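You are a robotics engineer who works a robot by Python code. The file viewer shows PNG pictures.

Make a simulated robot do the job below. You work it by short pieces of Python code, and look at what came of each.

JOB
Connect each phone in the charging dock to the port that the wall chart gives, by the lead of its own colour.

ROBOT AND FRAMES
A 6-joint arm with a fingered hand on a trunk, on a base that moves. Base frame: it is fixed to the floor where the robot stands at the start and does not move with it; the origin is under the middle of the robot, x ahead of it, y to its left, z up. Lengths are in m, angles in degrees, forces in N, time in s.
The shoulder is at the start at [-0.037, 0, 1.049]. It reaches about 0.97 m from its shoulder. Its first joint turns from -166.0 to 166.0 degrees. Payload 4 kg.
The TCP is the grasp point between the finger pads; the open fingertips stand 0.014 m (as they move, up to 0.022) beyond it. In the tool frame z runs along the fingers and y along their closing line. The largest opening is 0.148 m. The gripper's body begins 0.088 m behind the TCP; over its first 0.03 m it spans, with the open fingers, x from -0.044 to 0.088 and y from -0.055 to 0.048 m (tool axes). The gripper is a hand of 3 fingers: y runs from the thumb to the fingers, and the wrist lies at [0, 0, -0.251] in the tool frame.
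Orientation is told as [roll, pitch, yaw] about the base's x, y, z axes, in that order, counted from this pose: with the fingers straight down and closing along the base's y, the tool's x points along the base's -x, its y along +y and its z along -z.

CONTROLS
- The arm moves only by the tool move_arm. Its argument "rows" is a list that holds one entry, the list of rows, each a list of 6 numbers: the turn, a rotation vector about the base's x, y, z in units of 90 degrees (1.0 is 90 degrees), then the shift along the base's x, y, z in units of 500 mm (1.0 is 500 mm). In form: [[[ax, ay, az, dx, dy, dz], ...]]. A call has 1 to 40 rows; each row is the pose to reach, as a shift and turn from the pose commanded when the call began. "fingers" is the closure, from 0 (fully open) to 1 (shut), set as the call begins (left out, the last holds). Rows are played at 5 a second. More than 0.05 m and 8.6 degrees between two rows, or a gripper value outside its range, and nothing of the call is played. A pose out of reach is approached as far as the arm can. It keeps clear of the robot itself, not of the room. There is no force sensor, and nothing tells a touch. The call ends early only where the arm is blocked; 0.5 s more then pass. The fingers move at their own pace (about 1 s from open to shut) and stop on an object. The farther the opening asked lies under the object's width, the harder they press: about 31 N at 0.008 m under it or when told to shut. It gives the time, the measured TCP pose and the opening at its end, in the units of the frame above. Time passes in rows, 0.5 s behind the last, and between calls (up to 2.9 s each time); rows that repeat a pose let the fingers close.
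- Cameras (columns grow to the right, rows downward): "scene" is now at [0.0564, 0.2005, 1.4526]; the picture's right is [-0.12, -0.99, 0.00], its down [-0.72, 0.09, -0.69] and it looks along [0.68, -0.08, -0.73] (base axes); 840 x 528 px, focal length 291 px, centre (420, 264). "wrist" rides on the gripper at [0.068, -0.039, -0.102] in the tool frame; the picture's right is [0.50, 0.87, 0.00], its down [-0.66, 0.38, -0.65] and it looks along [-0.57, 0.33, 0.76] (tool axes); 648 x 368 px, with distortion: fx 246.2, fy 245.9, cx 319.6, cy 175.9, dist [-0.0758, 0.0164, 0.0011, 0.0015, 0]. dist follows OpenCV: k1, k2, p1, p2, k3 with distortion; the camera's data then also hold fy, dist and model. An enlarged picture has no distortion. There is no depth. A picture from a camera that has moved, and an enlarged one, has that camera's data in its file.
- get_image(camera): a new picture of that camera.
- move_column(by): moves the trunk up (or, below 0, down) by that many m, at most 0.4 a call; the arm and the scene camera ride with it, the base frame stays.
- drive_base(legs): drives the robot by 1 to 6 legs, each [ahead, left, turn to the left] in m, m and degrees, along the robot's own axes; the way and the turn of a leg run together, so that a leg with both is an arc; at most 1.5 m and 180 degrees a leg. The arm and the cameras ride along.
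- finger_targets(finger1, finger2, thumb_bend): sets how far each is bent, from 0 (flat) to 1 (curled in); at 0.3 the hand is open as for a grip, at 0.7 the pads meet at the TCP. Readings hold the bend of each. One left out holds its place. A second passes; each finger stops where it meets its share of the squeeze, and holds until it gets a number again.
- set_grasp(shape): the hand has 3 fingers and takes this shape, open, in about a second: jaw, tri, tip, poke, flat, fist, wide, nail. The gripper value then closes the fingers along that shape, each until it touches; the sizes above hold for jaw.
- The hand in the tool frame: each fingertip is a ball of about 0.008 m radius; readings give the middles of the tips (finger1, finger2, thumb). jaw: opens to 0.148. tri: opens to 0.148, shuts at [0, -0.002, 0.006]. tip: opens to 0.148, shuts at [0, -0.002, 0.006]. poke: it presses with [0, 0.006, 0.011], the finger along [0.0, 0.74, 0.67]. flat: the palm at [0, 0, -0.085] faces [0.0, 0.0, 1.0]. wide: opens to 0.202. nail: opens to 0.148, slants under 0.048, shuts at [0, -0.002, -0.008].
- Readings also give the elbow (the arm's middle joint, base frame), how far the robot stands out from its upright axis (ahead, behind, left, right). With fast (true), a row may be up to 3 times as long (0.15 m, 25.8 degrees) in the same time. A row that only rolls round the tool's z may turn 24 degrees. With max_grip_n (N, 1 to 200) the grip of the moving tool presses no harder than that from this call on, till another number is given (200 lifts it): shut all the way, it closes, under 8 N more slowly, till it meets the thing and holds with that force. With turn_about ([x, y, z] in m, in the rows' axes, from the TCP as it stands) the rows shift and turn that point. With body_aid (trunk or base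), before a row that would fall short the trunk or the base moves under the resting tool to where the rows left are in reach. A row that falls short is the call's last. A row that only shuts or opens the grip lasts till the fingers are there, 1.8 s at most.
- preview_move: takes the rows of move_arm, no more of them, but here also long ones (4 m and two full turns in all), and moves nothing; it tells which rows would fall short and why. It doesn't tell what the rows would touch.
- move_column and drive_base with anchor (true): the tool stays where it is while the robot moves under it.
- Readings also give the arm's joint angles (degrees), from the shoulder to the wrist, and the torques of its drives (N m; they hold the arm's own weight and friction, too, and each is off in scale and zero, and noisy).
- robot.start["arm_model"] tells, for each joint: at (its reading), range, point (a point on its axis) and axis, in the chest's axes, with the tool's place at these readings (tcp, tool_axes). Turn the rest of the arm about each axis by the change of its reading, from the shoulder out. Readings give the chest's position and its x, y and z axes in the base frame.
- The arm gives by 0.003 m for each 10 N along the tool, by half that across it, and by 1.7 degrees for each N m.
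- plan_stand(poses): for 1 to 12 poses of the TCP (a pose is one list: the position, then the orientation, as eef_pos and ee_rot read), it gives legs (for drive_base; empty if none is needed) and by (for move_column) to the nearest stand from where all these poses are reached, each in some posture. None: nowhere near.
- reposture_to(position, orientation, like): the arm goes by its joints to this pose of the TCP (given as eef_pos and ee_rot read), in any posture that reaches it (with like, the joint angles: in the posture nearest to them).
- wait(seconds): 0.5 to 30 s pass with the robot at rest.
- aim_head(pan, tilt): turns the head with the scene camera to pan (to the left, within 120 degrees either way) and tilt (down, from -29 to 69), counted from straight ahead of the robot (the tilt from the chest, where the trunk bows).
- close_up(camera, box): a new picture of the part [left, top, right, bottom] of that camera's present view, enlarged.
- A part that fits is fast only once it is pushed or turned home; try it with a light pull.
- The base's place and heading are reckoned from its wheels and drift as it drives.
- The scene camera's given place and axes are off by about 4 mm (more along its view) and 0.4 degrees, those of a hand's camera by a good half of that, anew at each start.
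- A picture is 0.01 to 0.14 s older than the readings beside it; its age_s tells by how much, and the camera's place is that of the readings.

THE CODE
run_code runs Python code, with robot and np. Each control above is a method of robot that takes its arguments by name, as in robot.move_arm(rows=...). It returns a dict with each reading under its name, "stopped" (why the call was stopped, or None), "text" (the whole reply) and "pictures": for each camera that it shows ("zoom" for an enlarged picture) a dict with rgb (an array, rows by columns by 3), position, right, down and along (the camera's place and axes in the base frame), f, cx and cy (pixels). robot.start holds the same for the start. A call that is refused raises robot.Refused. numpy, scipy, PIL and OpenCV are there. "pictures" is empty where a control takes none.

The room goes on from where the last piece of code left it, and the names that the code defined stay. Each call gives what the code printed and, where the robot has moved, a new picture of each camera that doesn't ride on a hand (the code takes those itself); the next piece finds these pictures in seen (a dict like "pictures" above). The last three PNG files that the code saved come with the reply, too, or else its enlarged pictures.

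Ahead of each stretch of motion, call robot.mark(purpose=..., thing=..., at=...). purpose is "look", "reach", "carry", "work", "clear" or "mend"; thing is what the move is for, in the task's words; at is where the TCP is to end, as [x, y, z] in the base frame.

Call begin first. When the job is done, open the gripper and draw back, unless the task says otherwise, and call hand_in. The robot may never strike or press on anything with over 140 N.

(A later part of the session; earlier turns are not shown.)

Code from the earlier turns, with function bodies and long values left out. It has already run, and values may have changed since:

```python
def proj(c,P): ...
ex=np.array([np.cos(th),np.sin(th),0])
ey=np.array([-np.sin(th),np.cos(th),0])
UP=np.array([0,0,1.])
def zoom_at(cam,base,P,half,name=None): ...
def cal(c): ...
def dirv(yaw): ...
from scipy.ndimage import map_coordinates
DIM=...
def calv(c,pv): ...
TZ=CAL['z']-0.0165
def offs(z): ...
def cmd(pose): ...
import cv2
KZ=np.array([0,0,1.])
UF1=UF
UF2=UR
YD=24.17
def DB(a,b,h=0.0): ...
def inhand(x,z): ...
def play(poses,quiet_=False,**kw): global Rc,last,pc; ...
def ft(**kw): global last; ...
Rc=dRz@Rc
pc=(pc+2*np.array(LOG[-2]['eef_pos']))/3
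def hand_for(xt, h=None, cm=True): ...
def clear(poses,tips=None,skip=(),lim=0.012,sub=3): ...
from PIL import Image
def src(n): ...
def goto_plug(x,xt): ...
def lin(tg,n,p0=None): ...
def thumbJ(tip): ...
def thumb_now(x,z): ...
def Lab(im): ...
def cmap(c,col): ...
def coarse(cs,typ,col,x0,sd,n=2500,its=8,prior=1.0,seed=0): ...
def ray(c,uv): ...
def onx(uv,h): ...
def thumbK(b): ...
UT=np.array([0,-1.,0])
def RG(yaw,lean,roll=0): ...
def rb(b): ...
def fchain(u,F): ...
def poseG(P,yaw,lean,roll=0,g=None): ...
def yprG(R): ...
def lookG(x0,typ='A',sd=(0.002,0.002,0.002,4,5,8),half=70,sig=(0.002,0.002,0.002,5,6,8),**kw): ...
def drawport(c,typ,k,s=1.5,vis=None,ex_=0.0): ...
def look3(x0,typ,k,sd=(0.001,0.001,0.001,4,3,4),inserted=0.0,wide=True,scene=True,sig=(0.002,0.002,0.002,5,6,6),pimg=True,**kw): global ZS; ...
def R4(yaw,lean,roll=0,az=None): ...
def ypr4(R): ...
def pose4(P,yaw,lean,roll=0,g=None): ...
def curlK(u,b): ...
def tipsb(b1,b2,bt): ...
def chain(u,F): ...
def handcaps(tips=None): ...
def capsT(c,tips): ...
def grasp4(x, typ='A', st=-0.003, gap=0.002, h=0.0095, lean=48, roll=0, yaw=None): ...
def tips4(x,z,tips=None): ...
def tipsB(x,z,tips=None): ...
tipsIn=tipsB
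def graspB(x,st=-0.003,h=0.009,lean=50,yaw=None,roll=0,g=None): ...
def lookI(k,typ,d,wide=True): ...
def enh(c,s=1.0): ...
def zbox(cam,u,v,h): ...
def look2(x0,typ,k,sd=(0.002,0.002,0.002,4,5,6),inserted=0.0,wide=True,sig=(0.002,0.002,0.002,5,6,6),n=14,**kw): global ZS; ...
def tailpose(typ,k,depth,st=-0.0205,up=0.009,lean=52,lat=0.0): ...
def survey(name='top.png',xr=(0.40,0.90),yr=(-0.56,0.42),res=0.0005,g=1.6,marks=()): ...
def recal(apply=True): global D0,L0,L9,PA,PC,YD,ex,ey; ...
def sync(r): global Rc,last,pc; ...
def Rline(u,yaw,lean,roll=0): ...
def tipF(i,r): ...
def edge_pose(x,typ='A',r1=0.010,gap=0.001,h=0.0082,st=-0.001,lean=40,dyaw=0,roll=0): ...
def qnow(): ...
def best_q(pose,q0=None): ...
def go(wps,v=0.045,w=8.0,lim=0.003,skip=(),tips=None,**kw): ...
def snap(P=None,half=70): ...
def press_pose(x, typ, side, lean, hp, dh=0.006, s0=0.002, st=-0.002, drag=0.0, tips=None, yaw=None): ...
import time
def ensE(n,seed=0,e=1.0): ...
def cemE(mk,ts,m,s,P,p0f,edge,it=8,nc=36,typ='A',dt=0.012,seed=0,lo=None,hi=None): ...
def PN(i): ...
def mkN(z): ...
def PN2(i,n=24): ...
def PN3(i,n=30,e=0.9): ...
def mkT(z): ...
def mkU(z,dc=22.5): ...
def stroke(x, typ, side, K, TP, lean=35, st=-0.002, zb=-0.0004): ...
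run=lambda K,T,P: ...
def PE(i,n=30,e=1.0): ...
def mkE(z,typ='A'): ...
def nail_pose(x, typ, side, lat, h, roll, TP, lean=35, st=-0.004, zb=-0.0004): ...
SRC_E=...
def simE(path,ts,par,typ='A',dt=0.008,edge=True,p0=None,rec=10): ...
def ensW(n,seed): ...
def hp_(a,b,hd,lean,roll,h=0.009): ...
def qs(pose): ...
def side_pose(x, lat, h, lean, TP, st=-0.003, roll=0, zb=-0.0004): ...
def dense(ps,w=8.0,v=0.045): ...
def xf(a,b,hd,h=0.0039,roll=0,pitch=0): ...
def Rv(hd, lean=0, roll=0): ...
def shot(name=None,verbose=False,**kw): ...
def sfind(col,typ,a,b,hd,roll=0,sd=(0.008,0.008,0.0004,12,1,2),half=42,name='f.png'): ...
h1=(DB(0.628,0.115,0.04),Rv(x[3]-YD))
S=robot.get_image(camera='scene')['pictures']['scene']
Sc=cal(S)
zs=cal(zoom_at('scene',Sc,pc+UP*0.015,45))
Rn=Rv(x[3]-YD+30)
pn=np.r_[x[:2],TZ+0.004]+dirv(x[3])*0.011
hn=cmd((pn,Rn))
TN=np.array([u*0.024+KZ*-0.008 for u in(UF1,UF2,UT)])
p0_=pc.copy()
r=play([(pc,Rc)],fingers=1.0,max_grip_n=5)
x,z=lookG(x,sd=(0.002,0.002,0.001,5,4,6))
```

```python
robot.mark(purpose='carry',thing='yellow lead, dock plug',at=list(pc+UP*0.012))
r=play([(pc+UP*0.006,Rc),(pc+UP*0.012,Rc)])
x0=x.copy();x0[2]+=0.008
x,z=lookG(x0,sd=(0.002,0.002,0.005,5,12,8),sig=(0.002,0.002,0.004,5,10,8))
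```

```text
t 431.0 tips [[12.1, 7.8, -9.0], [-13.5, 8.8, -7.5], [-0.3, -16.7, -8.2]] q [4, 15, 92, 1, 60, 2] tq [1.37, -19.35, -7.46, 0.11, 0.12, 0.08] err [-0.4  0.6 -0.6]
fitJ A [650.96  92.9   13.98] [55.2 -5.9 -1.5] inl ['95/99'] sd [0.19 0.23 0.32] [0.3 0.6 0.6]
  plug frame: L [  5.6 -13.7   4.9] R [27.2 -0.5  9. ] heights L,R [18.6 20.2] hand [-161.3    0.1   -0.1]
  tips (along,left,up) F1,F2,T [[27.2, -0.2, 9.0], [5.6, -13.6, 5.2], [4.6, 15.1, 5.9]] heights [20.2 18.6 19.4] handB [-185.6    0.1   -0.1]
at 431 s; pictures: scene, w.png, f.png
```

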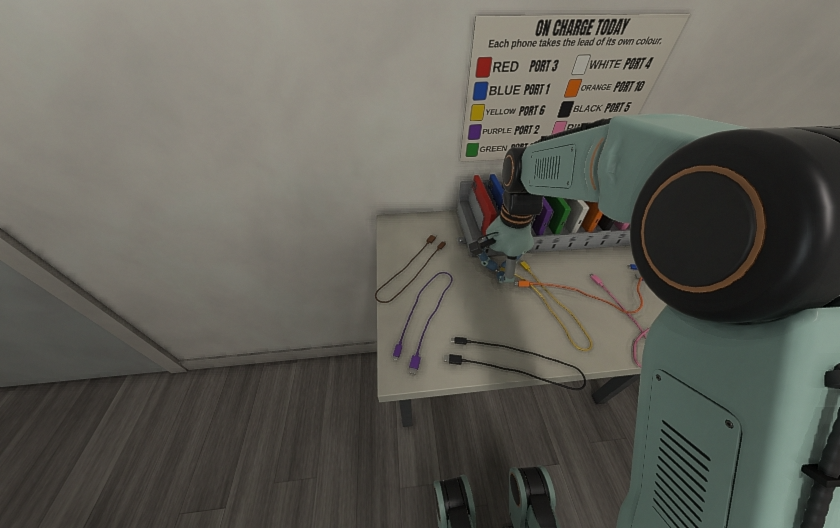

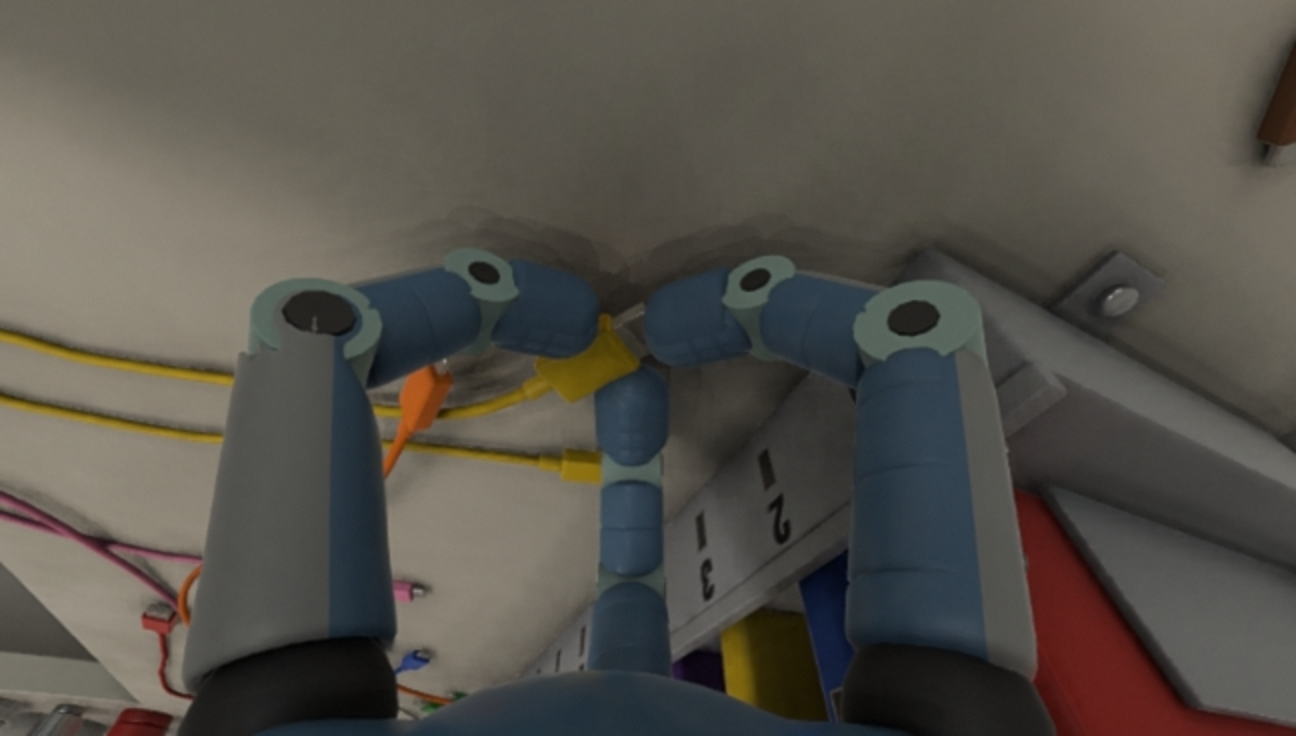

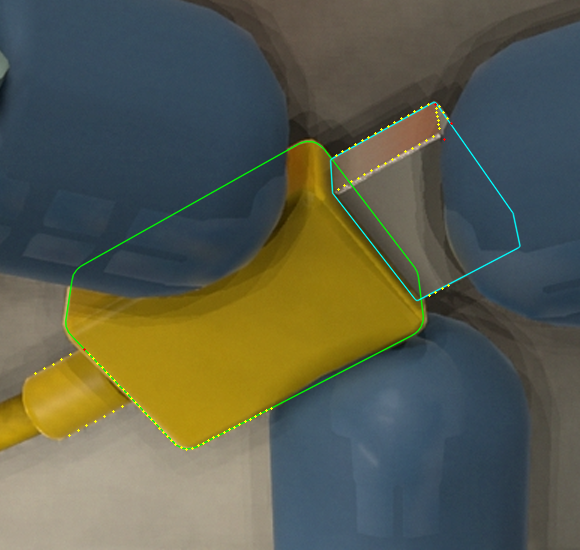

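```python
H0=inhand(x,z)
last=robot.wait(seconds=2.0);print(last['opening'],last['fingertips'])
x,z=lookG(x,sd=(0.001,0.001,0.002,3,5,5));H1=inhand(x,z);print(np.round(H0[0]*1e3,1),np.round(H1[0]*1e3,1))
```

```text
0.0167 [[0.0121, 0.0078, -0.009], [-0.0135, 0.0088, -0.0075], [-0.0003, -0.0167, -0.0082]]
fitJ A [650.96  92.78  13.77] [55.1 -5.8 -0.7] inl ['95/98'] sd [0.19 0.24 0.33] [0.4 0.6 0.6]
  plug frame: L [  5.7 -13.6   5.2] R [27.3 -0.2  9.1] heights L,R [18.5 20.1] hand [-161.2    0.1   -0.1]
  tips (along,left,up) F1,F2,T [[27.3, -0.1, 9.1], [5.7, -13.6, 5.4], [4.6, 15.1, 6.0]] heights [20.1 18.5 19.3] handB [-185.6    0.1   -0.1]
[-12.2  -6.   -2.9] [-12.3  -6.   -2.7]
at 433 s; pictures: scene, w.png, f.png
```

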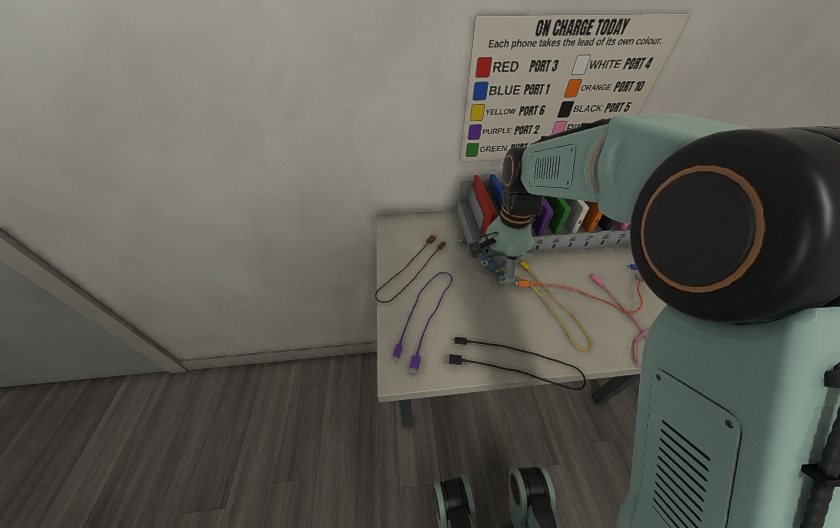

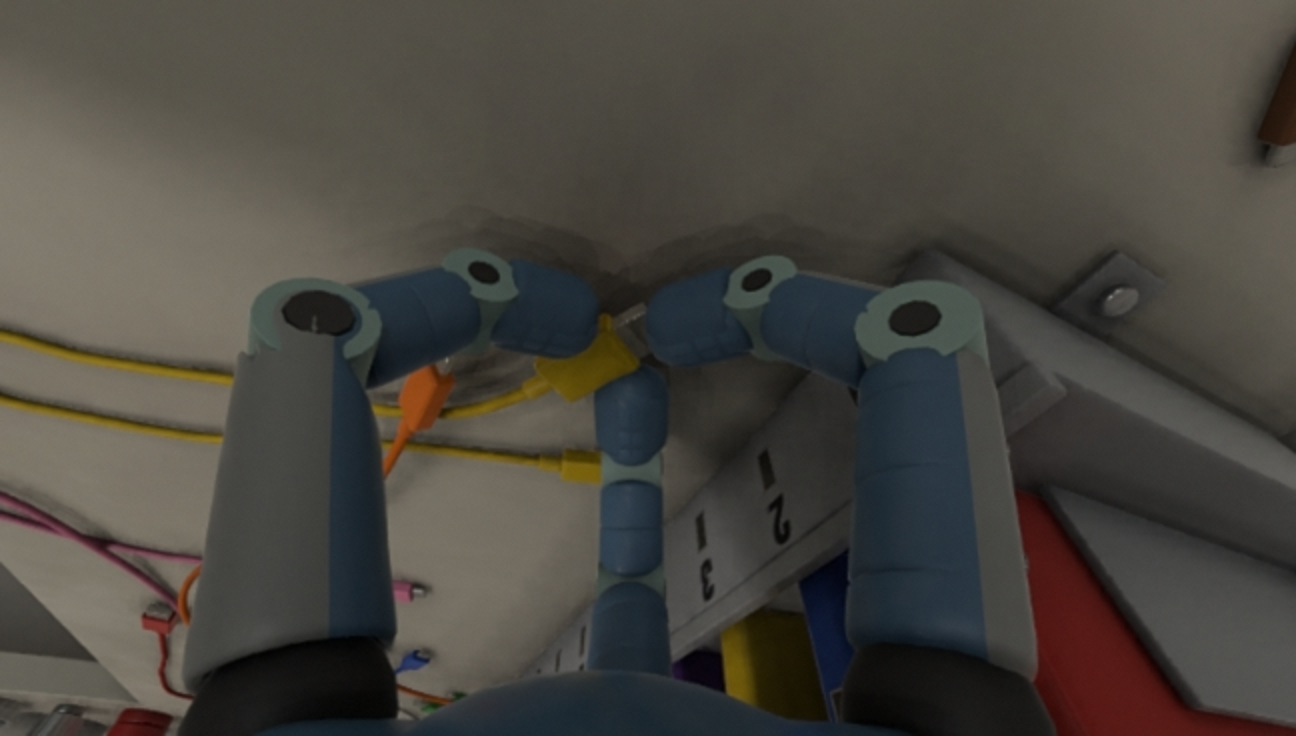

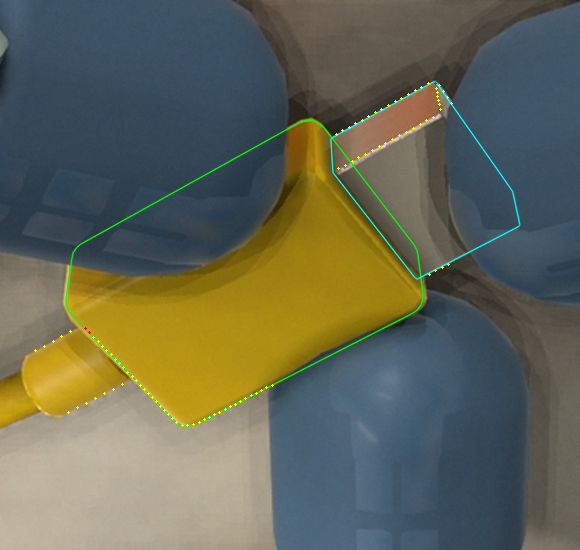

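```python
def edge_fit(c,P0,along,out,L=0.06,hw=0.012,name=None,rad=0.0):
    s=np.arange(-L,L+1e-9,0.002);t=np.arange(-hw,hw+1e-9,0.0001);P=P0+s[:,None,None]*along+t[None,:,None]*out;uv=proj(c,P.reshape(-1,3));g=c['rgb'].astype(float)
    im=np.stack([map_coordinates(g[...,i],[uv[:,1]-0.5,uv[:,0]-0.5],order=1,cval=np.nan).reshape(len(s),len(t)) for i in range(3)],-1)
    from scipy.ndimage import gaussian_filter1d
    G_=np.linalg.norm(gaussian_filter1d(np.nan_to_num(im),3,axis=1,order=1),axis=2)*~np.isnan(im).any((1,2))[:,None];best=(0,0,0)
    for sl in np.arange(-0.03,0.031,0.001):
        sh=np.round(sl*s/0.0001).astype(int);acc=np.mean([np.roll(np.minimum(G_[i],np.percentile(G_.max(1),50)*1.5+0.1),-sh[i]) for i in range(len(s))],0)[25:-25];j=acc.argmax()
        if acc[j]>best[0]: best=(acc[j],t[j+25],sl)
    if name:
        v=np.clip(np.nan_to_num(im)*1.6,0,255).astype(np.uint8);v=np.repeat(v,8,0).copy()
        for i in range(0,len(s),3): cv2.circle(v,(int((best[1]+best[2]*s[i]+hw)/0.0001),i*8+4),1,(255,0,0),-1)
        Image.fromarray(v).save(name)
    return best
S=robot.get_image(camera='scene')['pictures']['scene'];Sc=cal(S);print(Sc['position']@ex,Sc['position']@ey)
for a in (0.48,0.55,0.72,0.82):
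    P=DB(a,0.382);zs=cal(zoom_at('scene',Sc,P,70));print('left',a,np.round(np.array(edge_fit(zs,P,ex,ey,L=0.04,name='e%d.png'%(a>0.6)))*[1,1e3,1],3))
for b in (0.3,0.18,-0.03,-0.18):
    P=DB(0.412,b);zs=cal(zoom_at('scene',Sc,P,70));print('front',b,np.round(np.array(edge_fit(zs,P,ey,-ex,L=0.04,hw=0.007,name='e2.png' if b==0.3 else None))*[1,1e3,1],3))
```

```text
0.236157555601948 0.33112633429897376
left 0.48 [11.881  0.4   -0.001]
left 0.55 [ 6.969  0.5   -0.001]
left 0.72 [7.575 0.6   0.003]
left 0.82 [7.106 0.7   0.003]
front 0.3 [ 4.841 -0.5   -0.001]
front 0.18 [ 2.87  -0.5   -0.001]
front -0.03 [ 4.424 -0.7   -0.001]
front -0.18 [ 0.153  1.2   -0.025]
at 433 s; pictures: e0.png, e1.png, e2.png
```

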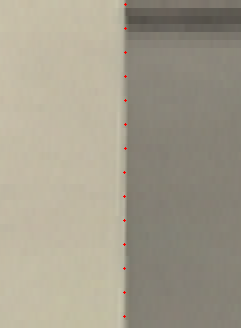

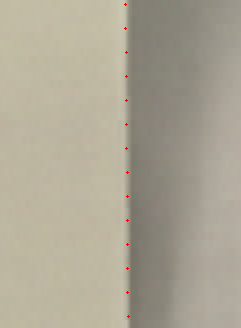

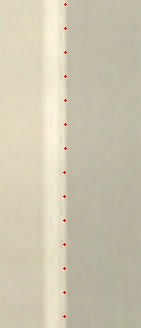

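```python
chain0=chain
def chain(u,F):
    if F[2]<-0.002 and F@u>0.006:
        r_=F@u;d_=F+u*0.0232-KZ*0.0055;b=u*0.0345-KZ*0.095
        D_=d_-b;L=np.linalg.norm(D_);a=(L*L+0.055**2-0.033**2)/(2*L);e1=D_/L;e2=u-(u@e1)*e1;e2/=np.linalg.norm(e2)
        return F,d_,b+e1*a+e2*np.sqrt(max(0.055**2-a*a,0)),b
    return chain0(u,F)
print(np.round(np.array(chain(UT,np.array([0,-0.0167,-0.008])))*1e3))
EL,EF=0.3825,0.4130
HI=inhand(x,z);dp,dR=offs(z);print(np.round(dp*1e3,1));pit=x[4]
W_=[hand_for(xf(a,b,hd,h_,pitch=pit)) for a,b,hd,h_ in((0.642,0.165,82,0.02),(0.618,0.27,120,0.02),(0.585,0.345,150,0.018),(0.552,0.378,163,0.014))]
robot.mark(purpose='carry',thing='yellow lead, dock plug',at=list(W_[-1][0]))
r=go(W_,v=0.04)
x,z=lookG(xf(0.552,0.378,163,0.014,pitch=pit),sd=(0.002,0.002,0.002,4,5,5))
im=survey(xr=(0.38,0.90),yr=(-0.30,0.46),res=0.0007)
```

```text
[[  0. -17.  -8.]
 [  0. -40. -14.]
 [  0. -54. -43.]
 [  0. -34. -95.]]
[ 0.6 -1.6  1.9]
rows 17 way [[4, 15, 91, 1, 60, 2], [-5, 13, 93, -1, 61, -15], [-19, 12, 96, -5, 60, -38], [-29, 12, 98, -8, 59, -56], [-34, 11, 102, -10, 57, -63]] J2min 11 J3max 102
clearance all > 12 mm
t 437.0 tips [[12.1, 7.8, -9.0], [-13.2, 8.2, -7.8], [-0.3, -16.7, -8.2]] q [-34, 11, 102, -10, 57, -62] tq [-0.85, -17.23, -7.16, 0.19, 0.15, 0.06] err [-0.9 -0.5 -0.5]
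no ports in view
fitJ A [551.11 377.7   14.62] [162.5  -6.1   1.3] inl ['91/103'] sd [0.16 0.24 0.32] [0.3 0.6 0.6]
  plug frame: L [  5.6 -13.2   5.4] R [27.1 -0.2  8.8] heights L,R [19.1 20.5] hand [-53.5   0.8  -0.5]
  tips (along,left,up) F1,F2,T [[27.1, -0.4, 8.8], [5.6, -13.3, 5.1], [4.3, 14.7, 5.8]] heights [20.5 19.1 19.9] handB [-77.8   0.8  -0.5]
at 439 s; pictures: scene, w.png, f.png, top.png
```

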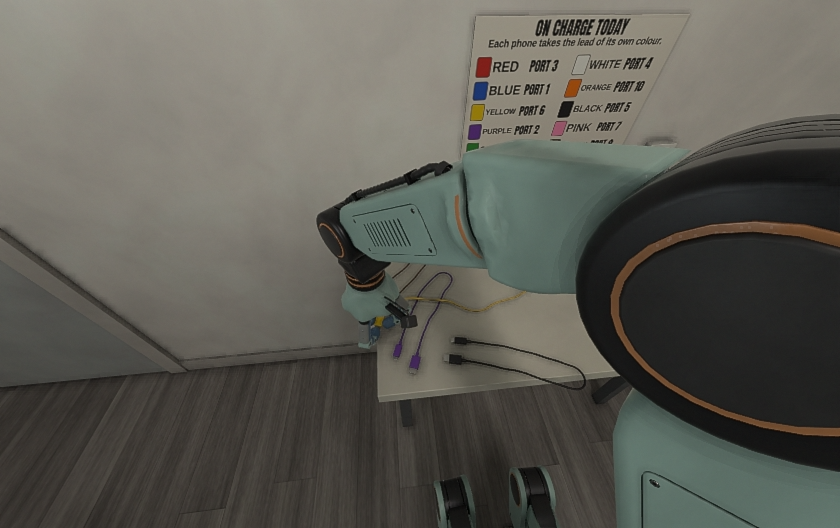

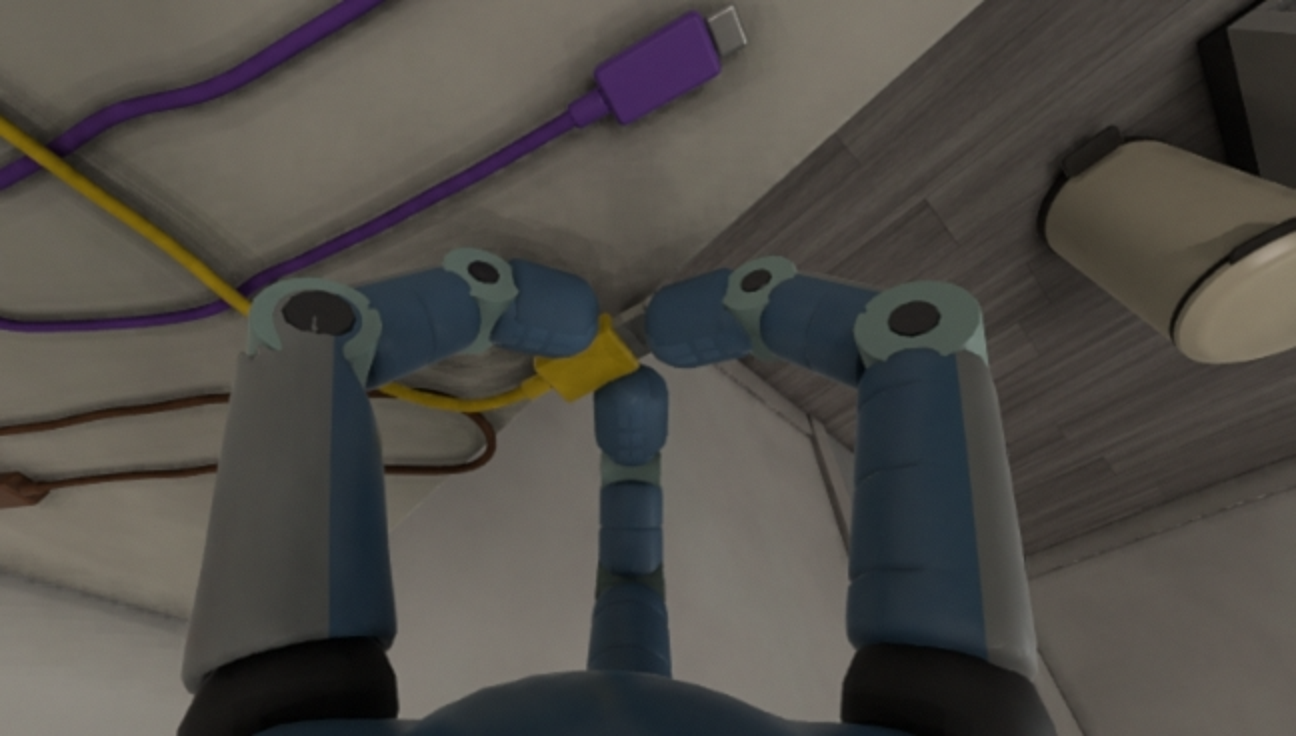

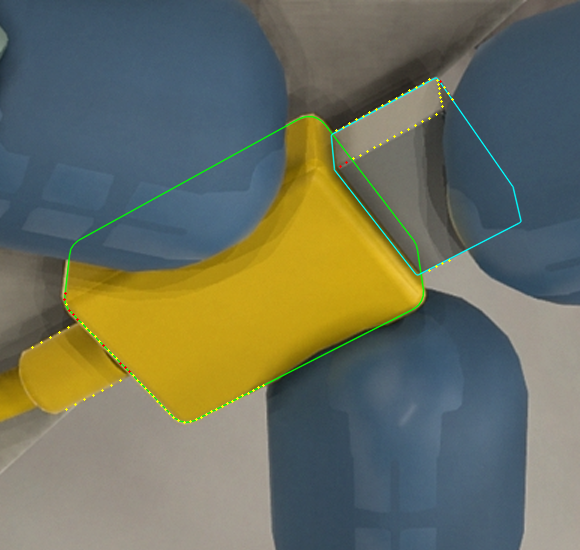

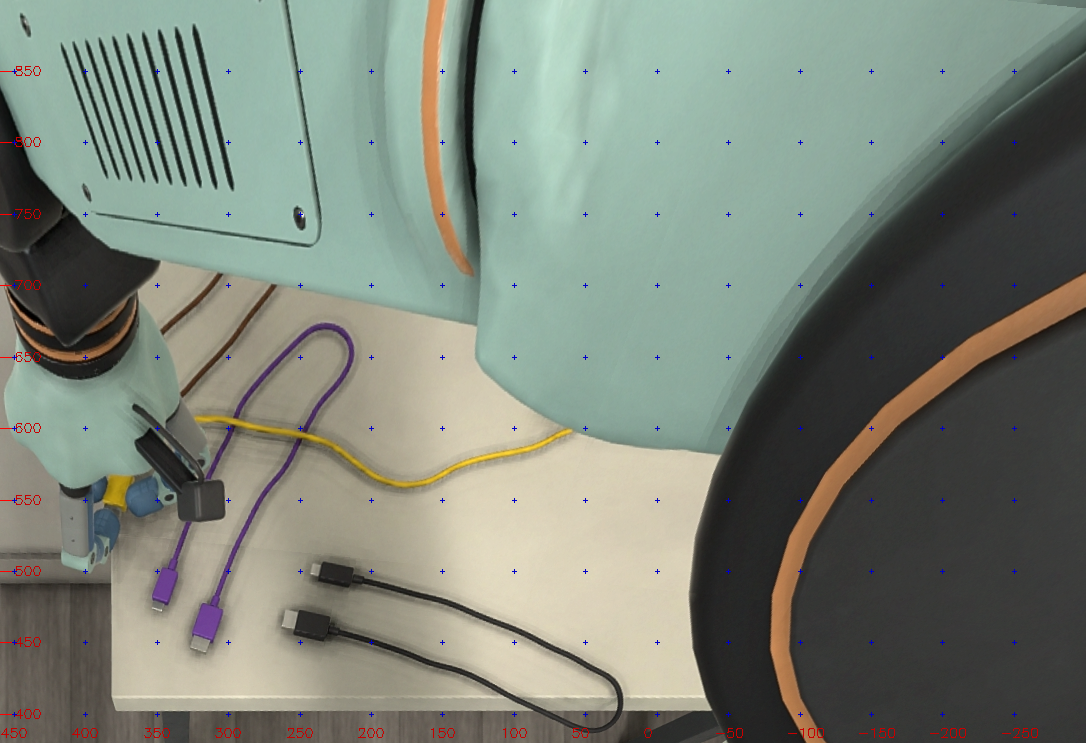

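```python
def wedge(P0,along,out,L=0.03,name='e0.png'):
    W,pv=shot();Wc=calv(W,pv);zz=calv(zoom_at('wrist',Wc,P0,150),pv);b=edge_fit(zz,P0,along,out,L=L,hw=0.008,name=name);print('edge',np.round(np.array(b)*[1,1e3,1],3));return b
b=wedge(DB(0.495,EL),ex,ey)
print('plug height by fit',(x[2]-TZ)*1e3)
```

```text
no ports in view
edge [ 6.933  0.6   -0.001]
plug height by fit 14.624001430915467
at 439 s; pictures: e0.png
```

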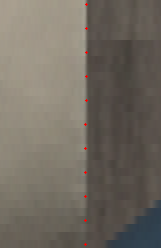

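```python
EL=0.3831
xt=xf(0.549,EL-0.0042,166,0.0040,pitch=x[4]*0.5);xt[5]=0
h=goto_plug(x,xt)
robot.mark(purpose='carry',thing='yellow lead, dock plug',at=list(h[0]))
r=play([(h[0]+UP*0.005,h[1]),(h[0]+UP*0.0015,h[1]),h])
r=play([(pc,Rc)],fingers=1-0.034/0.148,max_grip_n=13)
x,z=lookG(xt,sd=(0.003,0.003,0.001,8,3,3))
```

```text
t 440.0 tips [[12.1, 7.8, -9.0], [-13.2, 8.2, -7.8], [-0.3, -16.7, -8.2]] q [-33, 12, 102, -6, 56, -70] tq [-1.27, -16.97, -6.63, 0.08, 0.03, 0.16] err [-0.   0.2 -0.3]
t 441.3 tips [[20.8, 11.7, -8.2], [-22.0, 12.7, -6.6], [0.0, -25.2, -7.7]] q [-33, 12, 102, -6, 56, -70] tq [-0.83, -17.15, -6.75, 0.13, 0.09, 0.14] err [ 0.1  0.3 -0.2]
no ports in view
fitJ A [550.62 372.69   4.4 ] [126.9  -3.4   2.7] inl ['176/199'] sd [0.06 0.14 0.18] [0.3 0.3 0.4]
  plug frame: L [ 17.8 -17.6   5.9] R [31.7 22.9  8.1] heights L,R [ 8.4 11.7] hand [-49.5  -1.6  -2.3]
  tips (along,left,up) F1,F2,T [[31.7, 22.5, 9.2], [17.8, -17.8, 5.0], [-9.9, 16.1, 4.3]] heights [11.7  8.4  9.3] handB [-73.9  -1.6  -2.3]
at 441 s; pictures: scene, w.png, f.png
```

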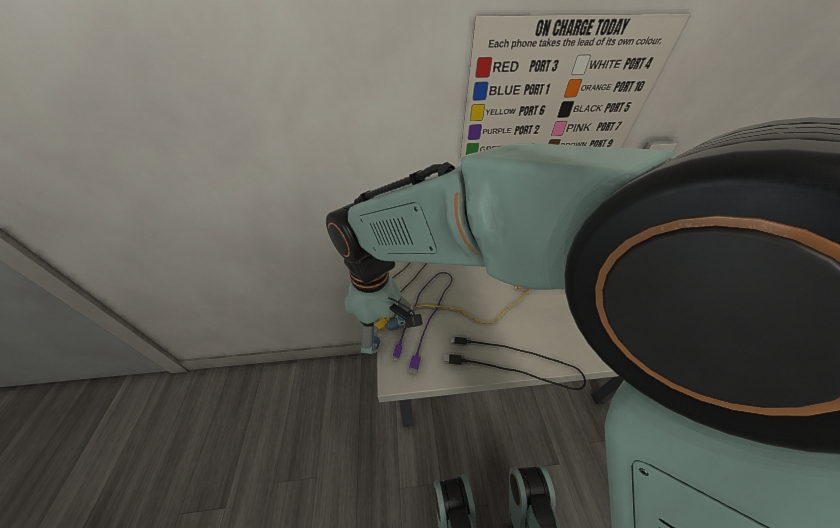

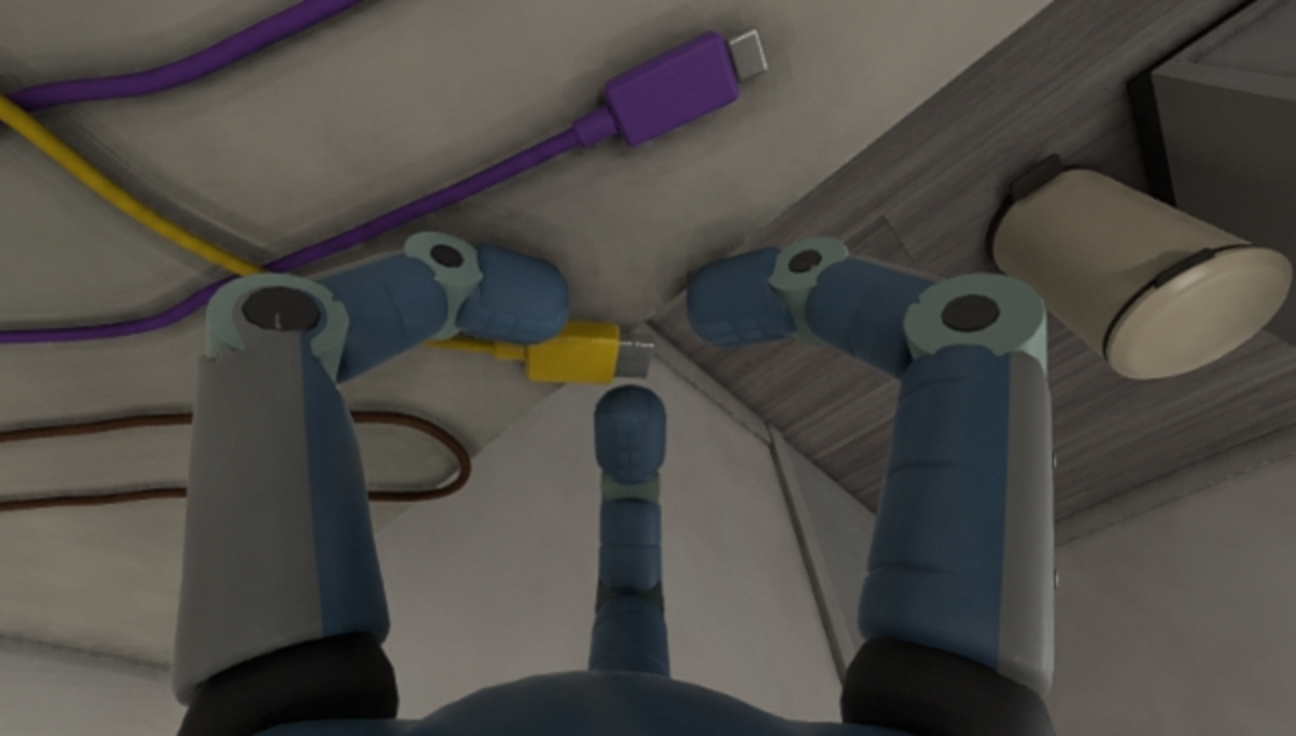

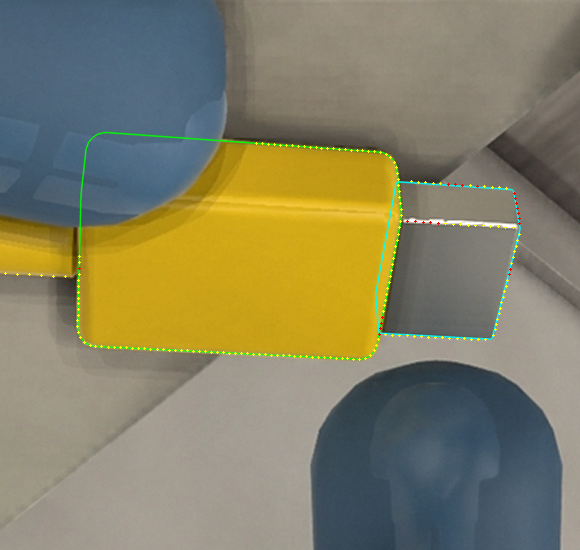

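```python
SRC_F=SRC_E.replace("mu,mut,rr,ko,ki,kz,e_x,e_z,e_d,RB,kc,tq,gam,dth,cv,rol=par.T","mu,mut,rr,ko,ki,kz,e_x,e_z,e_d,RB,kc,tq,gam,dth,cv,rol,nx,nz,mun=par.T")
SRC_F=SRC_F.replace("np.stack([R-u*(v[:,3]+e_d)+u*(RB-8)*(-0.7+0.33j),R+u*(RB-8)*(0.7+0.33j)],1)","np.stack([R-u*(v[:,3]+e_d),R+0*u],1)")
SRC_F=SRC_F.replace("""        for j in(0,1):
            q=B[:,j];nn,L""","""        for j in(0,1):
            nl=u*((1-2*j)*nx-1j*nz);q=B[:,j]+nl*(1-0.7/abs(nl));nn,L=box((q-p)/e);add(-nn*e,L-0.7,q-nn*e*0.7,1,j,-1,mun,kc);nr,L=tab(q);add(nr,L-0.7,q-nr*0.7,0,j,1,mun,2*kc)
        for j in(0,1):
            q=B[:,j];nn,L""")
exec(SRC_F)
NM='mu mut r ko ki kz ex ez ed RB kc tq gam dth cv rol nx nz mun'.split()
def PF(i,n=32,e=0.9):
    g=np.random.default_rng(i+31);X=g.uniform([0.5,0.3,0,1.5,0.3,0.8,-e,-0.7,-0.8,7.3,2.5,-0.25,15,0,0.25,0,2.3,8.2,0.3],[1.1,0.9,1,4,0.8,2.5,e,0.7,0.8,8.3,6,0.25,28,0.1,0.9,2,4.2,9.4,0.9],(n,19));X[:,2]=np.where(X[:,2]>0.4,1.5,0.3);X[:,15]*=g.random(n)<0.4;return X
tsF=np.array([0,0.3,0.8,1.3,1.9,2.4,2.9,3.4,4.2,4.9,5.2])
def mkF(z,typ='A'):
    o,d,x1,z1,r1,x2,z2,r2,x3,z3,r3,x4,z4,r4,x5,r5=z;W_=DIM[typ]['W']*1e3;xr=W_-o+d/2-W_/2;dc=DIM[typ]['T']*1e3+13
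    return np.array([[W_-o+7.5,9.2,0,W_+15],[xr,9.2,0,d],[xr+x1,z1,r1,d],[xr+x2,z2,r2,d],[xr+x2,z2,r2,d],[xr+x3,z3,r3,d],[xr+x4,z4,r4,d],[xr+x5,9.6,r5,d],[xr+x5,9.6,r5,d],[xr+x5-(d-dc)/2,9.6,r5,dc],[xr+x5-(d-dc)/2,9.6,r5,dc]])
t0=time.time()
loF,hiF=[2,24,-6,8.5,0,-6,8.5,0,-6,8.5,0,-6,8.5,-5,0,-3],[7,30,6,17,42,6,17,42,8,17,42,10,17,42,14,8]
mF,sF=cemE(mkF,tsF,np.array([4.5,26,-0.5,11,18,-1,12,38,1,12,28,2,11,14,5,0.]),np.array([1,1.2,1,1,4,1.5,1.5,3,1.5,1.5,4,1.5,1,4,2,2]),PF,lambda Z,P:7.93-Z[:,0]+P[:,6]*0.8,True,it=10,dt=0.016,lo=loF,hi=hiF);print(time.time()-t0,np.round(mF,1))
P1=PF(50,300);O=simE(np.tile(mkF(mF),(300,1,1)),tsF,P1,dt=0.016,p0=7.93-mF[0]+P1[:,6]*0.8,rec=27);ok=(abs(O[-1,:,3]-90)<22)&(O[-1,:,2]>4);print(ok.mean(),np.round(P1[~ok].mean(0),2),np.round(P1[ok].mean(0),2));print(np.round(O[:,0],1));print(np.round(O[-1,~ok,1:4]).tolist())
```

```text
0 mean-cand 1.10 best 1.30 ok 1.00 [ 5.6 25.9 -0.8 12.6 12.9 -1.9 11.3 39.8  0.  11.1 21.6  3.1 11.8 12.1  5.3 -2.6]
1 mean-cand 1.30 best 1.30 ok 1.00 [ 4.7 26.1 -0.7 12.  17.1 -1.9 10.9 39.9  1.3 11.6 27.3  2.  10.6 11.2  5.9  0.1]
2 mean-cand 1.30 best 1.30 ok 1.00 [ 4.8 26.2 -0.6 12.3 18.4 -2.6 10.8 39.3  0.9 10.9 28.3  1.4 11.1 10.6  6.5  0.9]
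3 mean-cand 1.30 best 1.30 ok 1.00 [ 4.9 26.5 -0.1 12.  18.9 -3.4 10.9 39.2  0.7 10.7 29.2  1.5 11.  10.2  5.5  0.9]
4 mean-cand 1.30 best 1.30 ok 1.00 [ 4.6 26.6 -0.4 12.2 17.8 -3.  10.6 39.3  0.9 10.9 29.2  1.6 11.  10.   6.3  1.9]
5 mean-cand 1.30 best 1.30 ok 1.00 [ 4.4 26.7 -0.5 12.3 18.5 -2.6 10.3 37.9  0.7 10.6 29.2  1.5 10.7  9.7  6.3  1.4]
6 mean-cand 1.30 best 1.30 ok 1.00 [ 4.5 26.7 -0.4 12.4 17.4 -2.6 10.5 37.9  0.8 10.3 30.5  1.4 11.   9.4  7.3  1.9]
7 mean-cand 1.30 best 1.30 ok 1.00 [ 4.4 26.7 -0.1 12.4 17.3 -2.3 10.7 37.3  0.5 10.4 29.2  1.4 11.  10.6  7.   1.8]
8 mean-cand 1.30 best 1.30 ok 1.00 [ 4.3 26.6 -0.  12.6 18.1 -2.3 10.6 37.   0.2 10.3 29.3  1.4 11.2 12.   7.4  1.9]
9 mean-cand 1.30 best 1.30 ok 1.00 [ 4.3 26.8 -0.2 12.4 17.7 -2.5 10.7 36.8  0.2 10.3 28.3  1.4 11.4 11.2  8.1  2.2]
71.73115825653076 [ 4.4 27.  -0.  12.1 18.2 -2.5 10.6 36.8 -0.1 10.2 27.6  1.3 11.6 10.5  8.2  2. ]
0.9966666666666667 [ 1.04  0.47  1.5   1.57  0.5   1.59 -0.7  -0.46  0.35  7.37  4.58 -0.05 18.99  0.1   0.8   1.84  3.48  9.02  0.78] [ 0.78  0.59  1.    2.74  0.55  1.63 -0.03 -0.02 -0.    7.79  4.14 -0.   21.57  0.05  0.58  0.43  3.25  8.78  0.6 ]
[[  0.2   3.6   4.1  -0.  -14.7   4.7  14.7   4.7   0.7   0.1   1.7   0. ]
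 [  0.4   3.6   3.9  -0.7 -14.5   4.6  14.3   5.3   1.    0.2   3.    0. ]
 [  0.6   3.8   3.8  -1.  -14.6   3.5  14.    6.4   0.8   0.2   3.4   0. ]
 [  0.8   4.4   3.8  -1.2 -14.7   1.8  13.3   7.4   0.7   0.2   3.2   0. ]
 [  1.    4.6   3.7  -1.4 -14.8  -1.6  12.5   8.1   0.8   1.1   2.9   0. ]
 [  1.2   4.7   3.7  -0.4 -14.   -6.1  11.4   8.7   1.    2.    2.3   0. ]
 [  1.3   3.9   3.8   1.2 -11.7  -9.5  10.7   9.1   0.4   2.6   0.4   0. ]
 [  1.5   3.6   3.8   1.1 -11.5  -9.6  11.1   8.9   0.5   2.5   0.6   0. ]
 [  1.7   3.4   3.8   1.  -11.3  -9.7  11.4   8.7   0.5   2.3   0.8   0. ]
 [  1.9   3.2   3.8   1.1 -11.1  -9.7  11.7   8.5   0.5   2.1   1.2   0. ]
 [  2.1   3.4   4.2   4.6 -10.5  -9.9  12.    8.4   0.6   1.8   1.9   0. ]
 [  2.3   3.8   4.9  10.3  -9.8 -10.3  12.    8.5   0.7   1.4   1.7   0. ]
 [  2.5   3.    6.4  24.6  -6.2 -11.2  11.5   9.6   0.2   0.4   0.3   0.1]
 [  2.7   2.9   8.5  34.5  -5.1 -11.3  11.1   9.9   0.   -0.    0.1   0. ]
 [  2.9   3.4  10.8  41.3  -5.1 -11.3  11.1  10.    0.   -0.1   0.1   0. ]
 [  3.1   5.6  11.2  45.8  -4.9 -11.3  10.9  10.   -0.3   0.1   0.1   0. ]
 [  3.3   7.6   9.8  54.9  -4.9 -11.3   8.8  12.3  -0.5   0.1   0.    0. ]
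 [  3.5  10.1   8.4  71.6  -3.7 -11.3   4.   14.4  -0.2   0.1   0.1   0. ]
 [  3.6  10.2   8.4  72.7  -3.5 -11.3   3.8  14.4  -0.    0.    0.    0. ]
 [  3.8  10.3   8.4  72.8  -3.5 -11.3   3.7  14.4  -0.    0.    0.    0. ]
 [  4.   10.3   8.4  73.   -3.4 -11.3   3.7  14.4  -0.    0.    0.    0. ]
 [  4.2  10.3   8.4  73.1  -3.4 -11.3   3.6  14.3   0.    0.    0.    0. ]
 [  4.4  10.9   8.3  77.3  -2.6 -11.3   2.2  13.2   0.    0.    0.    0. ]
 [  4.6  11.6   8.2  82.1  -1.7 -11.3   0.8  11.8   0.    0.    0.    0. ]
 [  4.8  11.9   8.2  84.2  -1.4 -11.1   0.2  11.1   0.4   0.    1.1   0. ]
 [  5.   11.9   8.2  86.1  -1.  -11.   -0.1  11.    0.7   0.1   1.9   0. ]
 [  5.2  11.9   8.2  86.7  -0.9 -11.   -0.3  11.    0.7   0.1   1.9   0. ]
 [  5.2  11.9   8.2  86.7  -0.9 -11.   -0.3  11.    0.7   0.1   1.9   0. ]]
[[9.0, 8.0, 62.0]]
at 441 s; pictures: none, as the robot has not moved
```

```python
t0=time.time();m0=mF.copy();m0[1]=24.3;lo_,hi_=list(loF),list(hiF);hi_[1]=24.6;hi_[7]=38
mF2,sF2=cemE(mkF,tsF,m0,np.array([0.6,0.2,1,1,3,1,1,2,1,1,3,1,1,3,1.5,2]),PF,lambda Z,P:7.93-Z[:,0]+P[:,6]*0.8,True,it=6,dt=0.016,lo=lo_,hi=hi_);print(time.time()-t0,np.round(mF2,1))
P1=PF(50,300,1.3);O=simE(np.tile(mkF(mF2),(300,1,1)),tsF,P1,dt=0.016,p0=7.93-mF2[0]+P1[:,6]*0.8,rec=27);ok=(abs(O[-1,:,3]-90)<22)&(O[-1,:,2]>4);print(ok.mean(),np.round(P1[~ok].mean(0),2));print(np.round(O[:,0],1));print(np.round(O[-1,~ok,1:4]).tolist());print(np.round(np.percentile(O[21,:,1:8],[5,50,95],axis=0),1))
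for hd in (127,170,180):
  for lean in (40,50): print(hd,lean,[qs(hp_(0.55,0.38,hd,lean,r_)) for r_ in(0,37)])
print([(j['range']) for j in robot.start['arm_model']['joints']] if 'joints' in robot.start['arm_model'] else robot.start['arm_model'])
```

```text
0 mean-cand 1.30 best 1.30 ok 1.00 [ 4.4 24.3 -0.  12.1 18.2 -2.5 10.6 36.8 -0.1 10.2 27.6  1.3 11.6 10.5  8.2  2. ]
1 mean-cand 1.30 best 1.30 ok 1.00 [ 4.9 24.4 -0.2 12.1 18.1 -2.5 10.1 37.  -0.2 10.1 26.1  1.3 11.7  8.2  8.6  0.9]
2 mean-cand 1.30 best 1.30 ok 1.00 [ 4.8 24.3 -0.1 12.3 17.8 -3.1  9.9 36.8 -1.1  9.7 27.2  1.7 12.2  7.5  9.   1.7]
3 mean-cand 1.30 best 1.30 ok 1.00 [ 4.8 24.3  0.4 12.3 18.5 -3.6  9.9 36.2 -1.3  9.2 27.   1.9 12.1  7.7  8.1  2.4]
4 mean-cand 1.30 best 1.30 ok 1.00 [ 4.5 24.2  0.7 12.1 19.6 -3.6  9.8 36.3 -1.4  9.1 27.9  2.1 12.4  7.9  8.2  1.7]
5 mean-cand 1.30 best 1.30 ok 1.00 [ 4.5 24.2  0.7 12.1 19.9 -3.6 10.  35.6 -1.4  8.8 28.2  2.  12.1  8.1  8.   1. ]
39.39698266983032 [ 4.6 24.2  0.7 11.9 18.5 -3.5  9.9 36.  -1.4  8.8 28.6  2.2 12.2  7.8  8.3  1.5]
code361:3: RuntimeWarning: Mean of empty slice.
  P1=PF(50,300,1.3);O=simE(np.tile(mkF(mF2),(300,1,1)),tsF,P1,dt=0.016,p0=7.93-mF2[0]+P1[:,6]*0.8,rec=27);ok=(abs(O[-1,:,3]-90)<22)&(O[-1,:,2]>4);print(ok.mean(),np.round(P1[~ok].mean(0),2));print(np.round(O[:,0],1));print(np.round(O[-1,~ok,1:4]).tolist());print(np.round(np.percentile(O[21,:,1:8],[5,50,95],axis=0),1))
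numpy/_core/_methods.py:136: RuntimeWarning: invalid value encountered in divide
  ret = um.true_divide(
1.0 [nan nan nan nan nan nan nan nan nan nan nan nan nan nan nan nan nan nan nan]
[[  0.2   3.5   4.2  -0.  -14.4   4.7  14.4   4.7   1.3   0.3   3.3   0. ]
 [  0.4   3.6   3.9  -0.2 -14.    4.8  13.8   5.6   1.8   0.5   5.4   0. ]
 [  0.6   4.    3.8  -0.4 -14.1   4.   13.2   7.    1.4   0.7   5.7   0. ]
 [  0.8   5.    3.8  -0.2 -14.4   2.4  12.3   8.2   1.2   0.8   5.3   0. ]
 [  1.    5.2   3.6  -1.3 -14.6  -0.4  11.1   8.8   1.4   2.    3.7   0. ]
 [  1.2   5.1   3.6  -0.7 -14.6  -4.5   9.6   9.3   1.4   3.1   2.7   0. ]
 [  1.3   4.8   3.7   1.5 -12.6  -8.5   7.7   9.8   0.8   3.9   0.9   0. ]
 [  1.5   4.7   3.7   2.6 -12.3  -8.8   7.   10.    0.2   4.    0.9   0. ]
 [  1.7   4.6   3.7   3.2 -12.2  -9.    6.6  10.   -0.1   4.    0.8   0. ]
 [  1.9   4.6   3.8   3.8 -12.   -9.1   6.4  10.1  -0.3   4.1   0.6   0. ]
 [  2.1   4.9   4.1   7.8 -11.4  -9.9   6.3  10.   -0.3   4.3   0.    0. ]
 [  2.3   5.2   4.7  13.3 -10.5 -11.    6.2  10.   -0.    4.5   0.    0. ]
 [  2.5   5.6   5.4  19.8  -9.8 -10.8   6.4  10.1   0.3   3.9   0.    0.9]
 [  2.7   6.3   6.9  35.4  -8.8 -10.8   5.5  10.6   0.8   2.2   0.8   0. ]
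 [  2.9   6.3   8.3  59.   -6.1 -11.2   3.1  11.2   0.2  -0.    0.4   0. ]
 [  3.1   7.8   8.4  70.3  -4.1 -11.3   1.5  11.5  -0.5   0.1   0.    0. ]
 [  3.3   9.5   8.2  81.9  -1.8 -11.3   0.   12.1  -0.5   0.2   0.    0. ]
 [  3.5  11.1   7.9  90.4  -0.4 -11.3  -1.2  12.4  -0.1   0.    0.    0. ]
 [  3.6  11.1   7.9  90.   -0.5 -11.3  -1.1  12.6  -0.    0.    0.    0. ]
 [  3.8  11.1   7.9  90.   -0.5 -11.3  -1.1  12.6  -0.    0.    0.    0. ]
 [  4.   11.1   7.9  90.   -0.5 -11.3  -1.1  12.6  -0.    0.    0.    0. ]
 [  4.2  11.2   7.9  90.1  -0.5 -11.3  -1.1  12.5   0.    0.    0.1   0. ]
 [  4.4  11.6   7.9  90.2  -0.5 -11.3  -1.1  11.6   0.    0.    0.    0. ]
 [  4.6  11.8   8.   89.8  -0.5 -11.2  -1.1  11.2   0.2   0.1   0.6   0. ]
 [  4.8  11.8   8.   89.2  -0.7 -11.   -1.   11.    0.5   0.2   1.5   0. ]
 [  5.   11.8   8.1  88.8  -0.8 -11.   -0.9  11.    0.7   0.2   1.9   0. ]
 [  5.2  11.8   8.1  88.7  -0.8 -11.   -0.9  11.    0.7   0.2   1.9   0. ]
 [  5.2  11.8   8.1  88.6  -0.8 -11.   -0.9  11.    0.7   0.2   1.9   0. ]]
[]
[[ 10.1   7.9  72.9  -4.5 -12.9  -3.5  11.3]
 [ 11.7   8.2  87.2  -1.7 -12.   -0.9  11.9]
 [ 13.2   8.6 101.6   2.  -11.4   2.2  12.9]]
127 40 [[[-14, 19, 94, -145, -74, -128], [-14, 19, 94, 35, 74, 52]], [[-18, 40, 64, -154, -107, -95], [-18, 40, 64, 26, 107, 85]]]
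127 50 [[[-11, 23, 92, -138, -81, -134], [-11, 23, 92, 42, 81, 46]], [[-15, 40, 67, -146, -107, -97], [-15, 40, 67, 34, 107, 83]]]
170 40 [[[-22, 33, 71, 16, 98, 31]], []]
170 50 [[[-20, 39, 63, 20, 108, 31], [-20, 39, 63, -160, -108, -149]], []]
180 40 [[[-24, 35, 67, 11, 102, 25]], []]
180 50 [[[-23, 42, 57, 15, 113, 25]], []]
{'at': [-1.4, -10.3, 0.0, 88.8, -0.25, 91.18, -88.63], 'range': [[-164.0, 164.0], [-84.0, 118.0], [0.0, 0.0], [2.0, 147.0], [-164.0, 164.0], [-115.0, 115.0], [-172.0, 172.0]], 'point': [[0.03, 0.0, -0.1675], [0.03, 0.0, 0.0], [0.0099, -0.0005, 0.1105], [0.0005, -0.0007, 0.3752], [0.1012, 0.0017, 0.4345], [0.3315, 0.0074, 0.4813], [0.344, 0.0074, 0.4125]], 'axis': [[0.0, 0.0, -1.0], [-0.0245, 0.9997, 0.0], [0.0, 0.0, 0.0], [-0.0245, 0.9997, 0.0], [0.9796, 0.024, 0.1994], [-0.0236, 0.9997, -0.0043], [0.1792, 0.0, -0.9838]], 'slides': [False, False, False, False, False, False, False], 'tcp': [0.3764, 0.0074, 0.2347], 'tool_axes': [[-0.9838, 0.0, -0.1792], [0.0, 1.0, 0.0], [0.1792, 0.0, -0.9838]]}
at 441 s; pictures: none, as the robot has not moved
```

```python
for hd in (168,176):
  for lean in (20,25,30,35): print(hd,lean,[qs(hp_(0.55,0.383,hd,lean,r_,0.003)) for r_ in(0,36)])
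for b in (0.05,-0.03,-0.1,-0.2):
  for lean in (35,45): print('front',b,lean,[qs(hp_(0.413,b,95,lean,-r_,0.003))[:1] for r_ in(0,36)])
```

```text
168 20 [[[-27, 21, 87, 7, 76, 37]], [[-37, 40, 61, -13, 108, 59]]]
168 25 [[[-26, 23, 83, 10, 81, 35]], [[-35, 43, 57, -9, 112, 58]]]
168 30 [[[-24, 26, 80, 12, 86, 34]], []]
168 35 [[[-23, 29, 76, 15, 91, 33]], []]
176 20 [[[-28, 22, 86, 4, 78, 31]], [[-39, 39, 63, -17, 106, 54]]]
176 25 [[[-27, 25, 81, 7, 83, 30]], [[-37, 42, 59, -14, 111, 53]]]
176 30 [[[-26, 28, 77, 9, 89, 29]], []]
176 35 [[[-25, 31, 73, 11, 94, 28]], []]
front 0.05 35 [[[40, 1, 127, 34, 73, 25]], [[58, -1, 144, 59, 72, -27]]]
front 0.05 45 [[[44, 8, 124, 37, 81, 19]], [[57, 7, 138, 55, 79, -28]]]
front -0.03 35 [[[49, 9, 117, 30, 78, 19]], [[65, 9, 132, 53, 77, -28]]]
front -0.03 45 [[[52, 15, 113, 32, 86, 16]], [[64, 16, 126, 50, 85, -27]]]
front -0.1 35 [[[55, 16, 107, 27, 83, 16]], [[69, 17, 121, 50, 81, -27]]]
front -0.1 45 [[[57, 23, 102, 29, 92, 14]], [[68, 23, 114, 47, 90, -25]]]
front -0.2 35 [[[61, 28, 89, 24, 91, 14]], [[73, 28, 101, 47, 89, -23]]]
front -0.2 45 [[[62, 35, 82, 26, 101, 14]], [[72, 35, 93, 44, 98, -21]]]
at 441 s; pictures: none, as the robot has not moved
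```

```python
x[2]=TZ+0.004;x[4:]=0;xs=x.copy()
robot.mark(purpose='reach',thing='yellow lead, dock plug',at=list(x[:3]+UP*0.03))
r=play(lin((pc+UP*0.032,Rc),2))
r=ft(finger1=0.62,finger2=0.62,thumb_bend=1.0);TP=tipsb(0.62,0.62,1.0)
h=cmd(side_pose(x,0,17,22,TP,st=-0.002))
r=go([(h[0]+UP*0.012,h[1]),h],v=0.03,tips=TP);print(r['bend'])
x,z=lookG(x,sd=(0.003,0.003,0.001,6,3,3));tipsIn(x,z,TP)
```

```text
t 442.3 tips [[21.8, 11.9, -7.3], [-22.0, 12.7, -6.6], [0.0, -25.2, -7.7]] q [-33, 10, 99, -6, 61, -70] tq [-0.49, -16.18, -7.38, 0.21, 0.12, 0.11] err [ 0.2  1.  -0.6]
t 443.5 bend [0.71, 0.71, 0.94] tips [[10.8, 7.5, -4.0], [-10.9, 7.6, -3.7], [-0.2, 4.0, -20.1]] 
rows 44 way [[-33, 10, 99, -6, 61, -70], [-22, 12, 96, 18, 66, 67], [-21, 13, 97, 18, 64, 66]] J2min 10 J3max 99
clearance {'table': (np.float64(10.5), 'F1tip', 43)}
t 452.0 tips [[20.4, 11.3, 5.5], [-20.0, 11.2, 6.2], [0.4, 26.8, -38.6]] q [-22, 12, 96, 18, 66, 67] tq [-0.49, -17.47, -7.29, 0.45, 0.11, 0.13] err [ 0.4 -0.4 -1.1]
t 453.1 tips [[20.4, 11.3, 5.5], [-20.0, 11.2, 6.2], [0.4, 26.8, -38.6]] q [-22, 13, 97, 18, 64, 66] tq [-0.25, -17.86, -7.04, 0.48, 0.21, 0.09] err [-0.5  0.1 -1. ]
[0.62, 0.62, 1.0]
no ports in view
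fitJ A [550.07 374.08   4.98] [128.3  -4.7   0.5] inl ['153/192'] sd [0.07 0.11 0.24] [0.4 0.7 0.8]
  plug frame: L [-3.7 20.6 11.8] R [ -4.9 -19.8  12.6] heights L,R [17.2 17.8] hand [151.4  21.8   0. ]
  tips (along,left,up) F1,F2,T [[-4.9, -19.9, 12.5], [-3.7, 20.5, 12.0], [-38.1, 0.7, 45.0]] heights [17.8 17.2 53. ] handB [127.1  21.8   0. ]
  tips (along,left,up) F1,F2,T [[-4.9, -19.2, 12.2], [-4.1, 20.2, 12.3], [-39.3, 1.2, 44.4]] heights [17.5 17.5 52.5] handB [127.1  21.8   0. ]
at 453 s; pictures: scene, w.png, f.png
```

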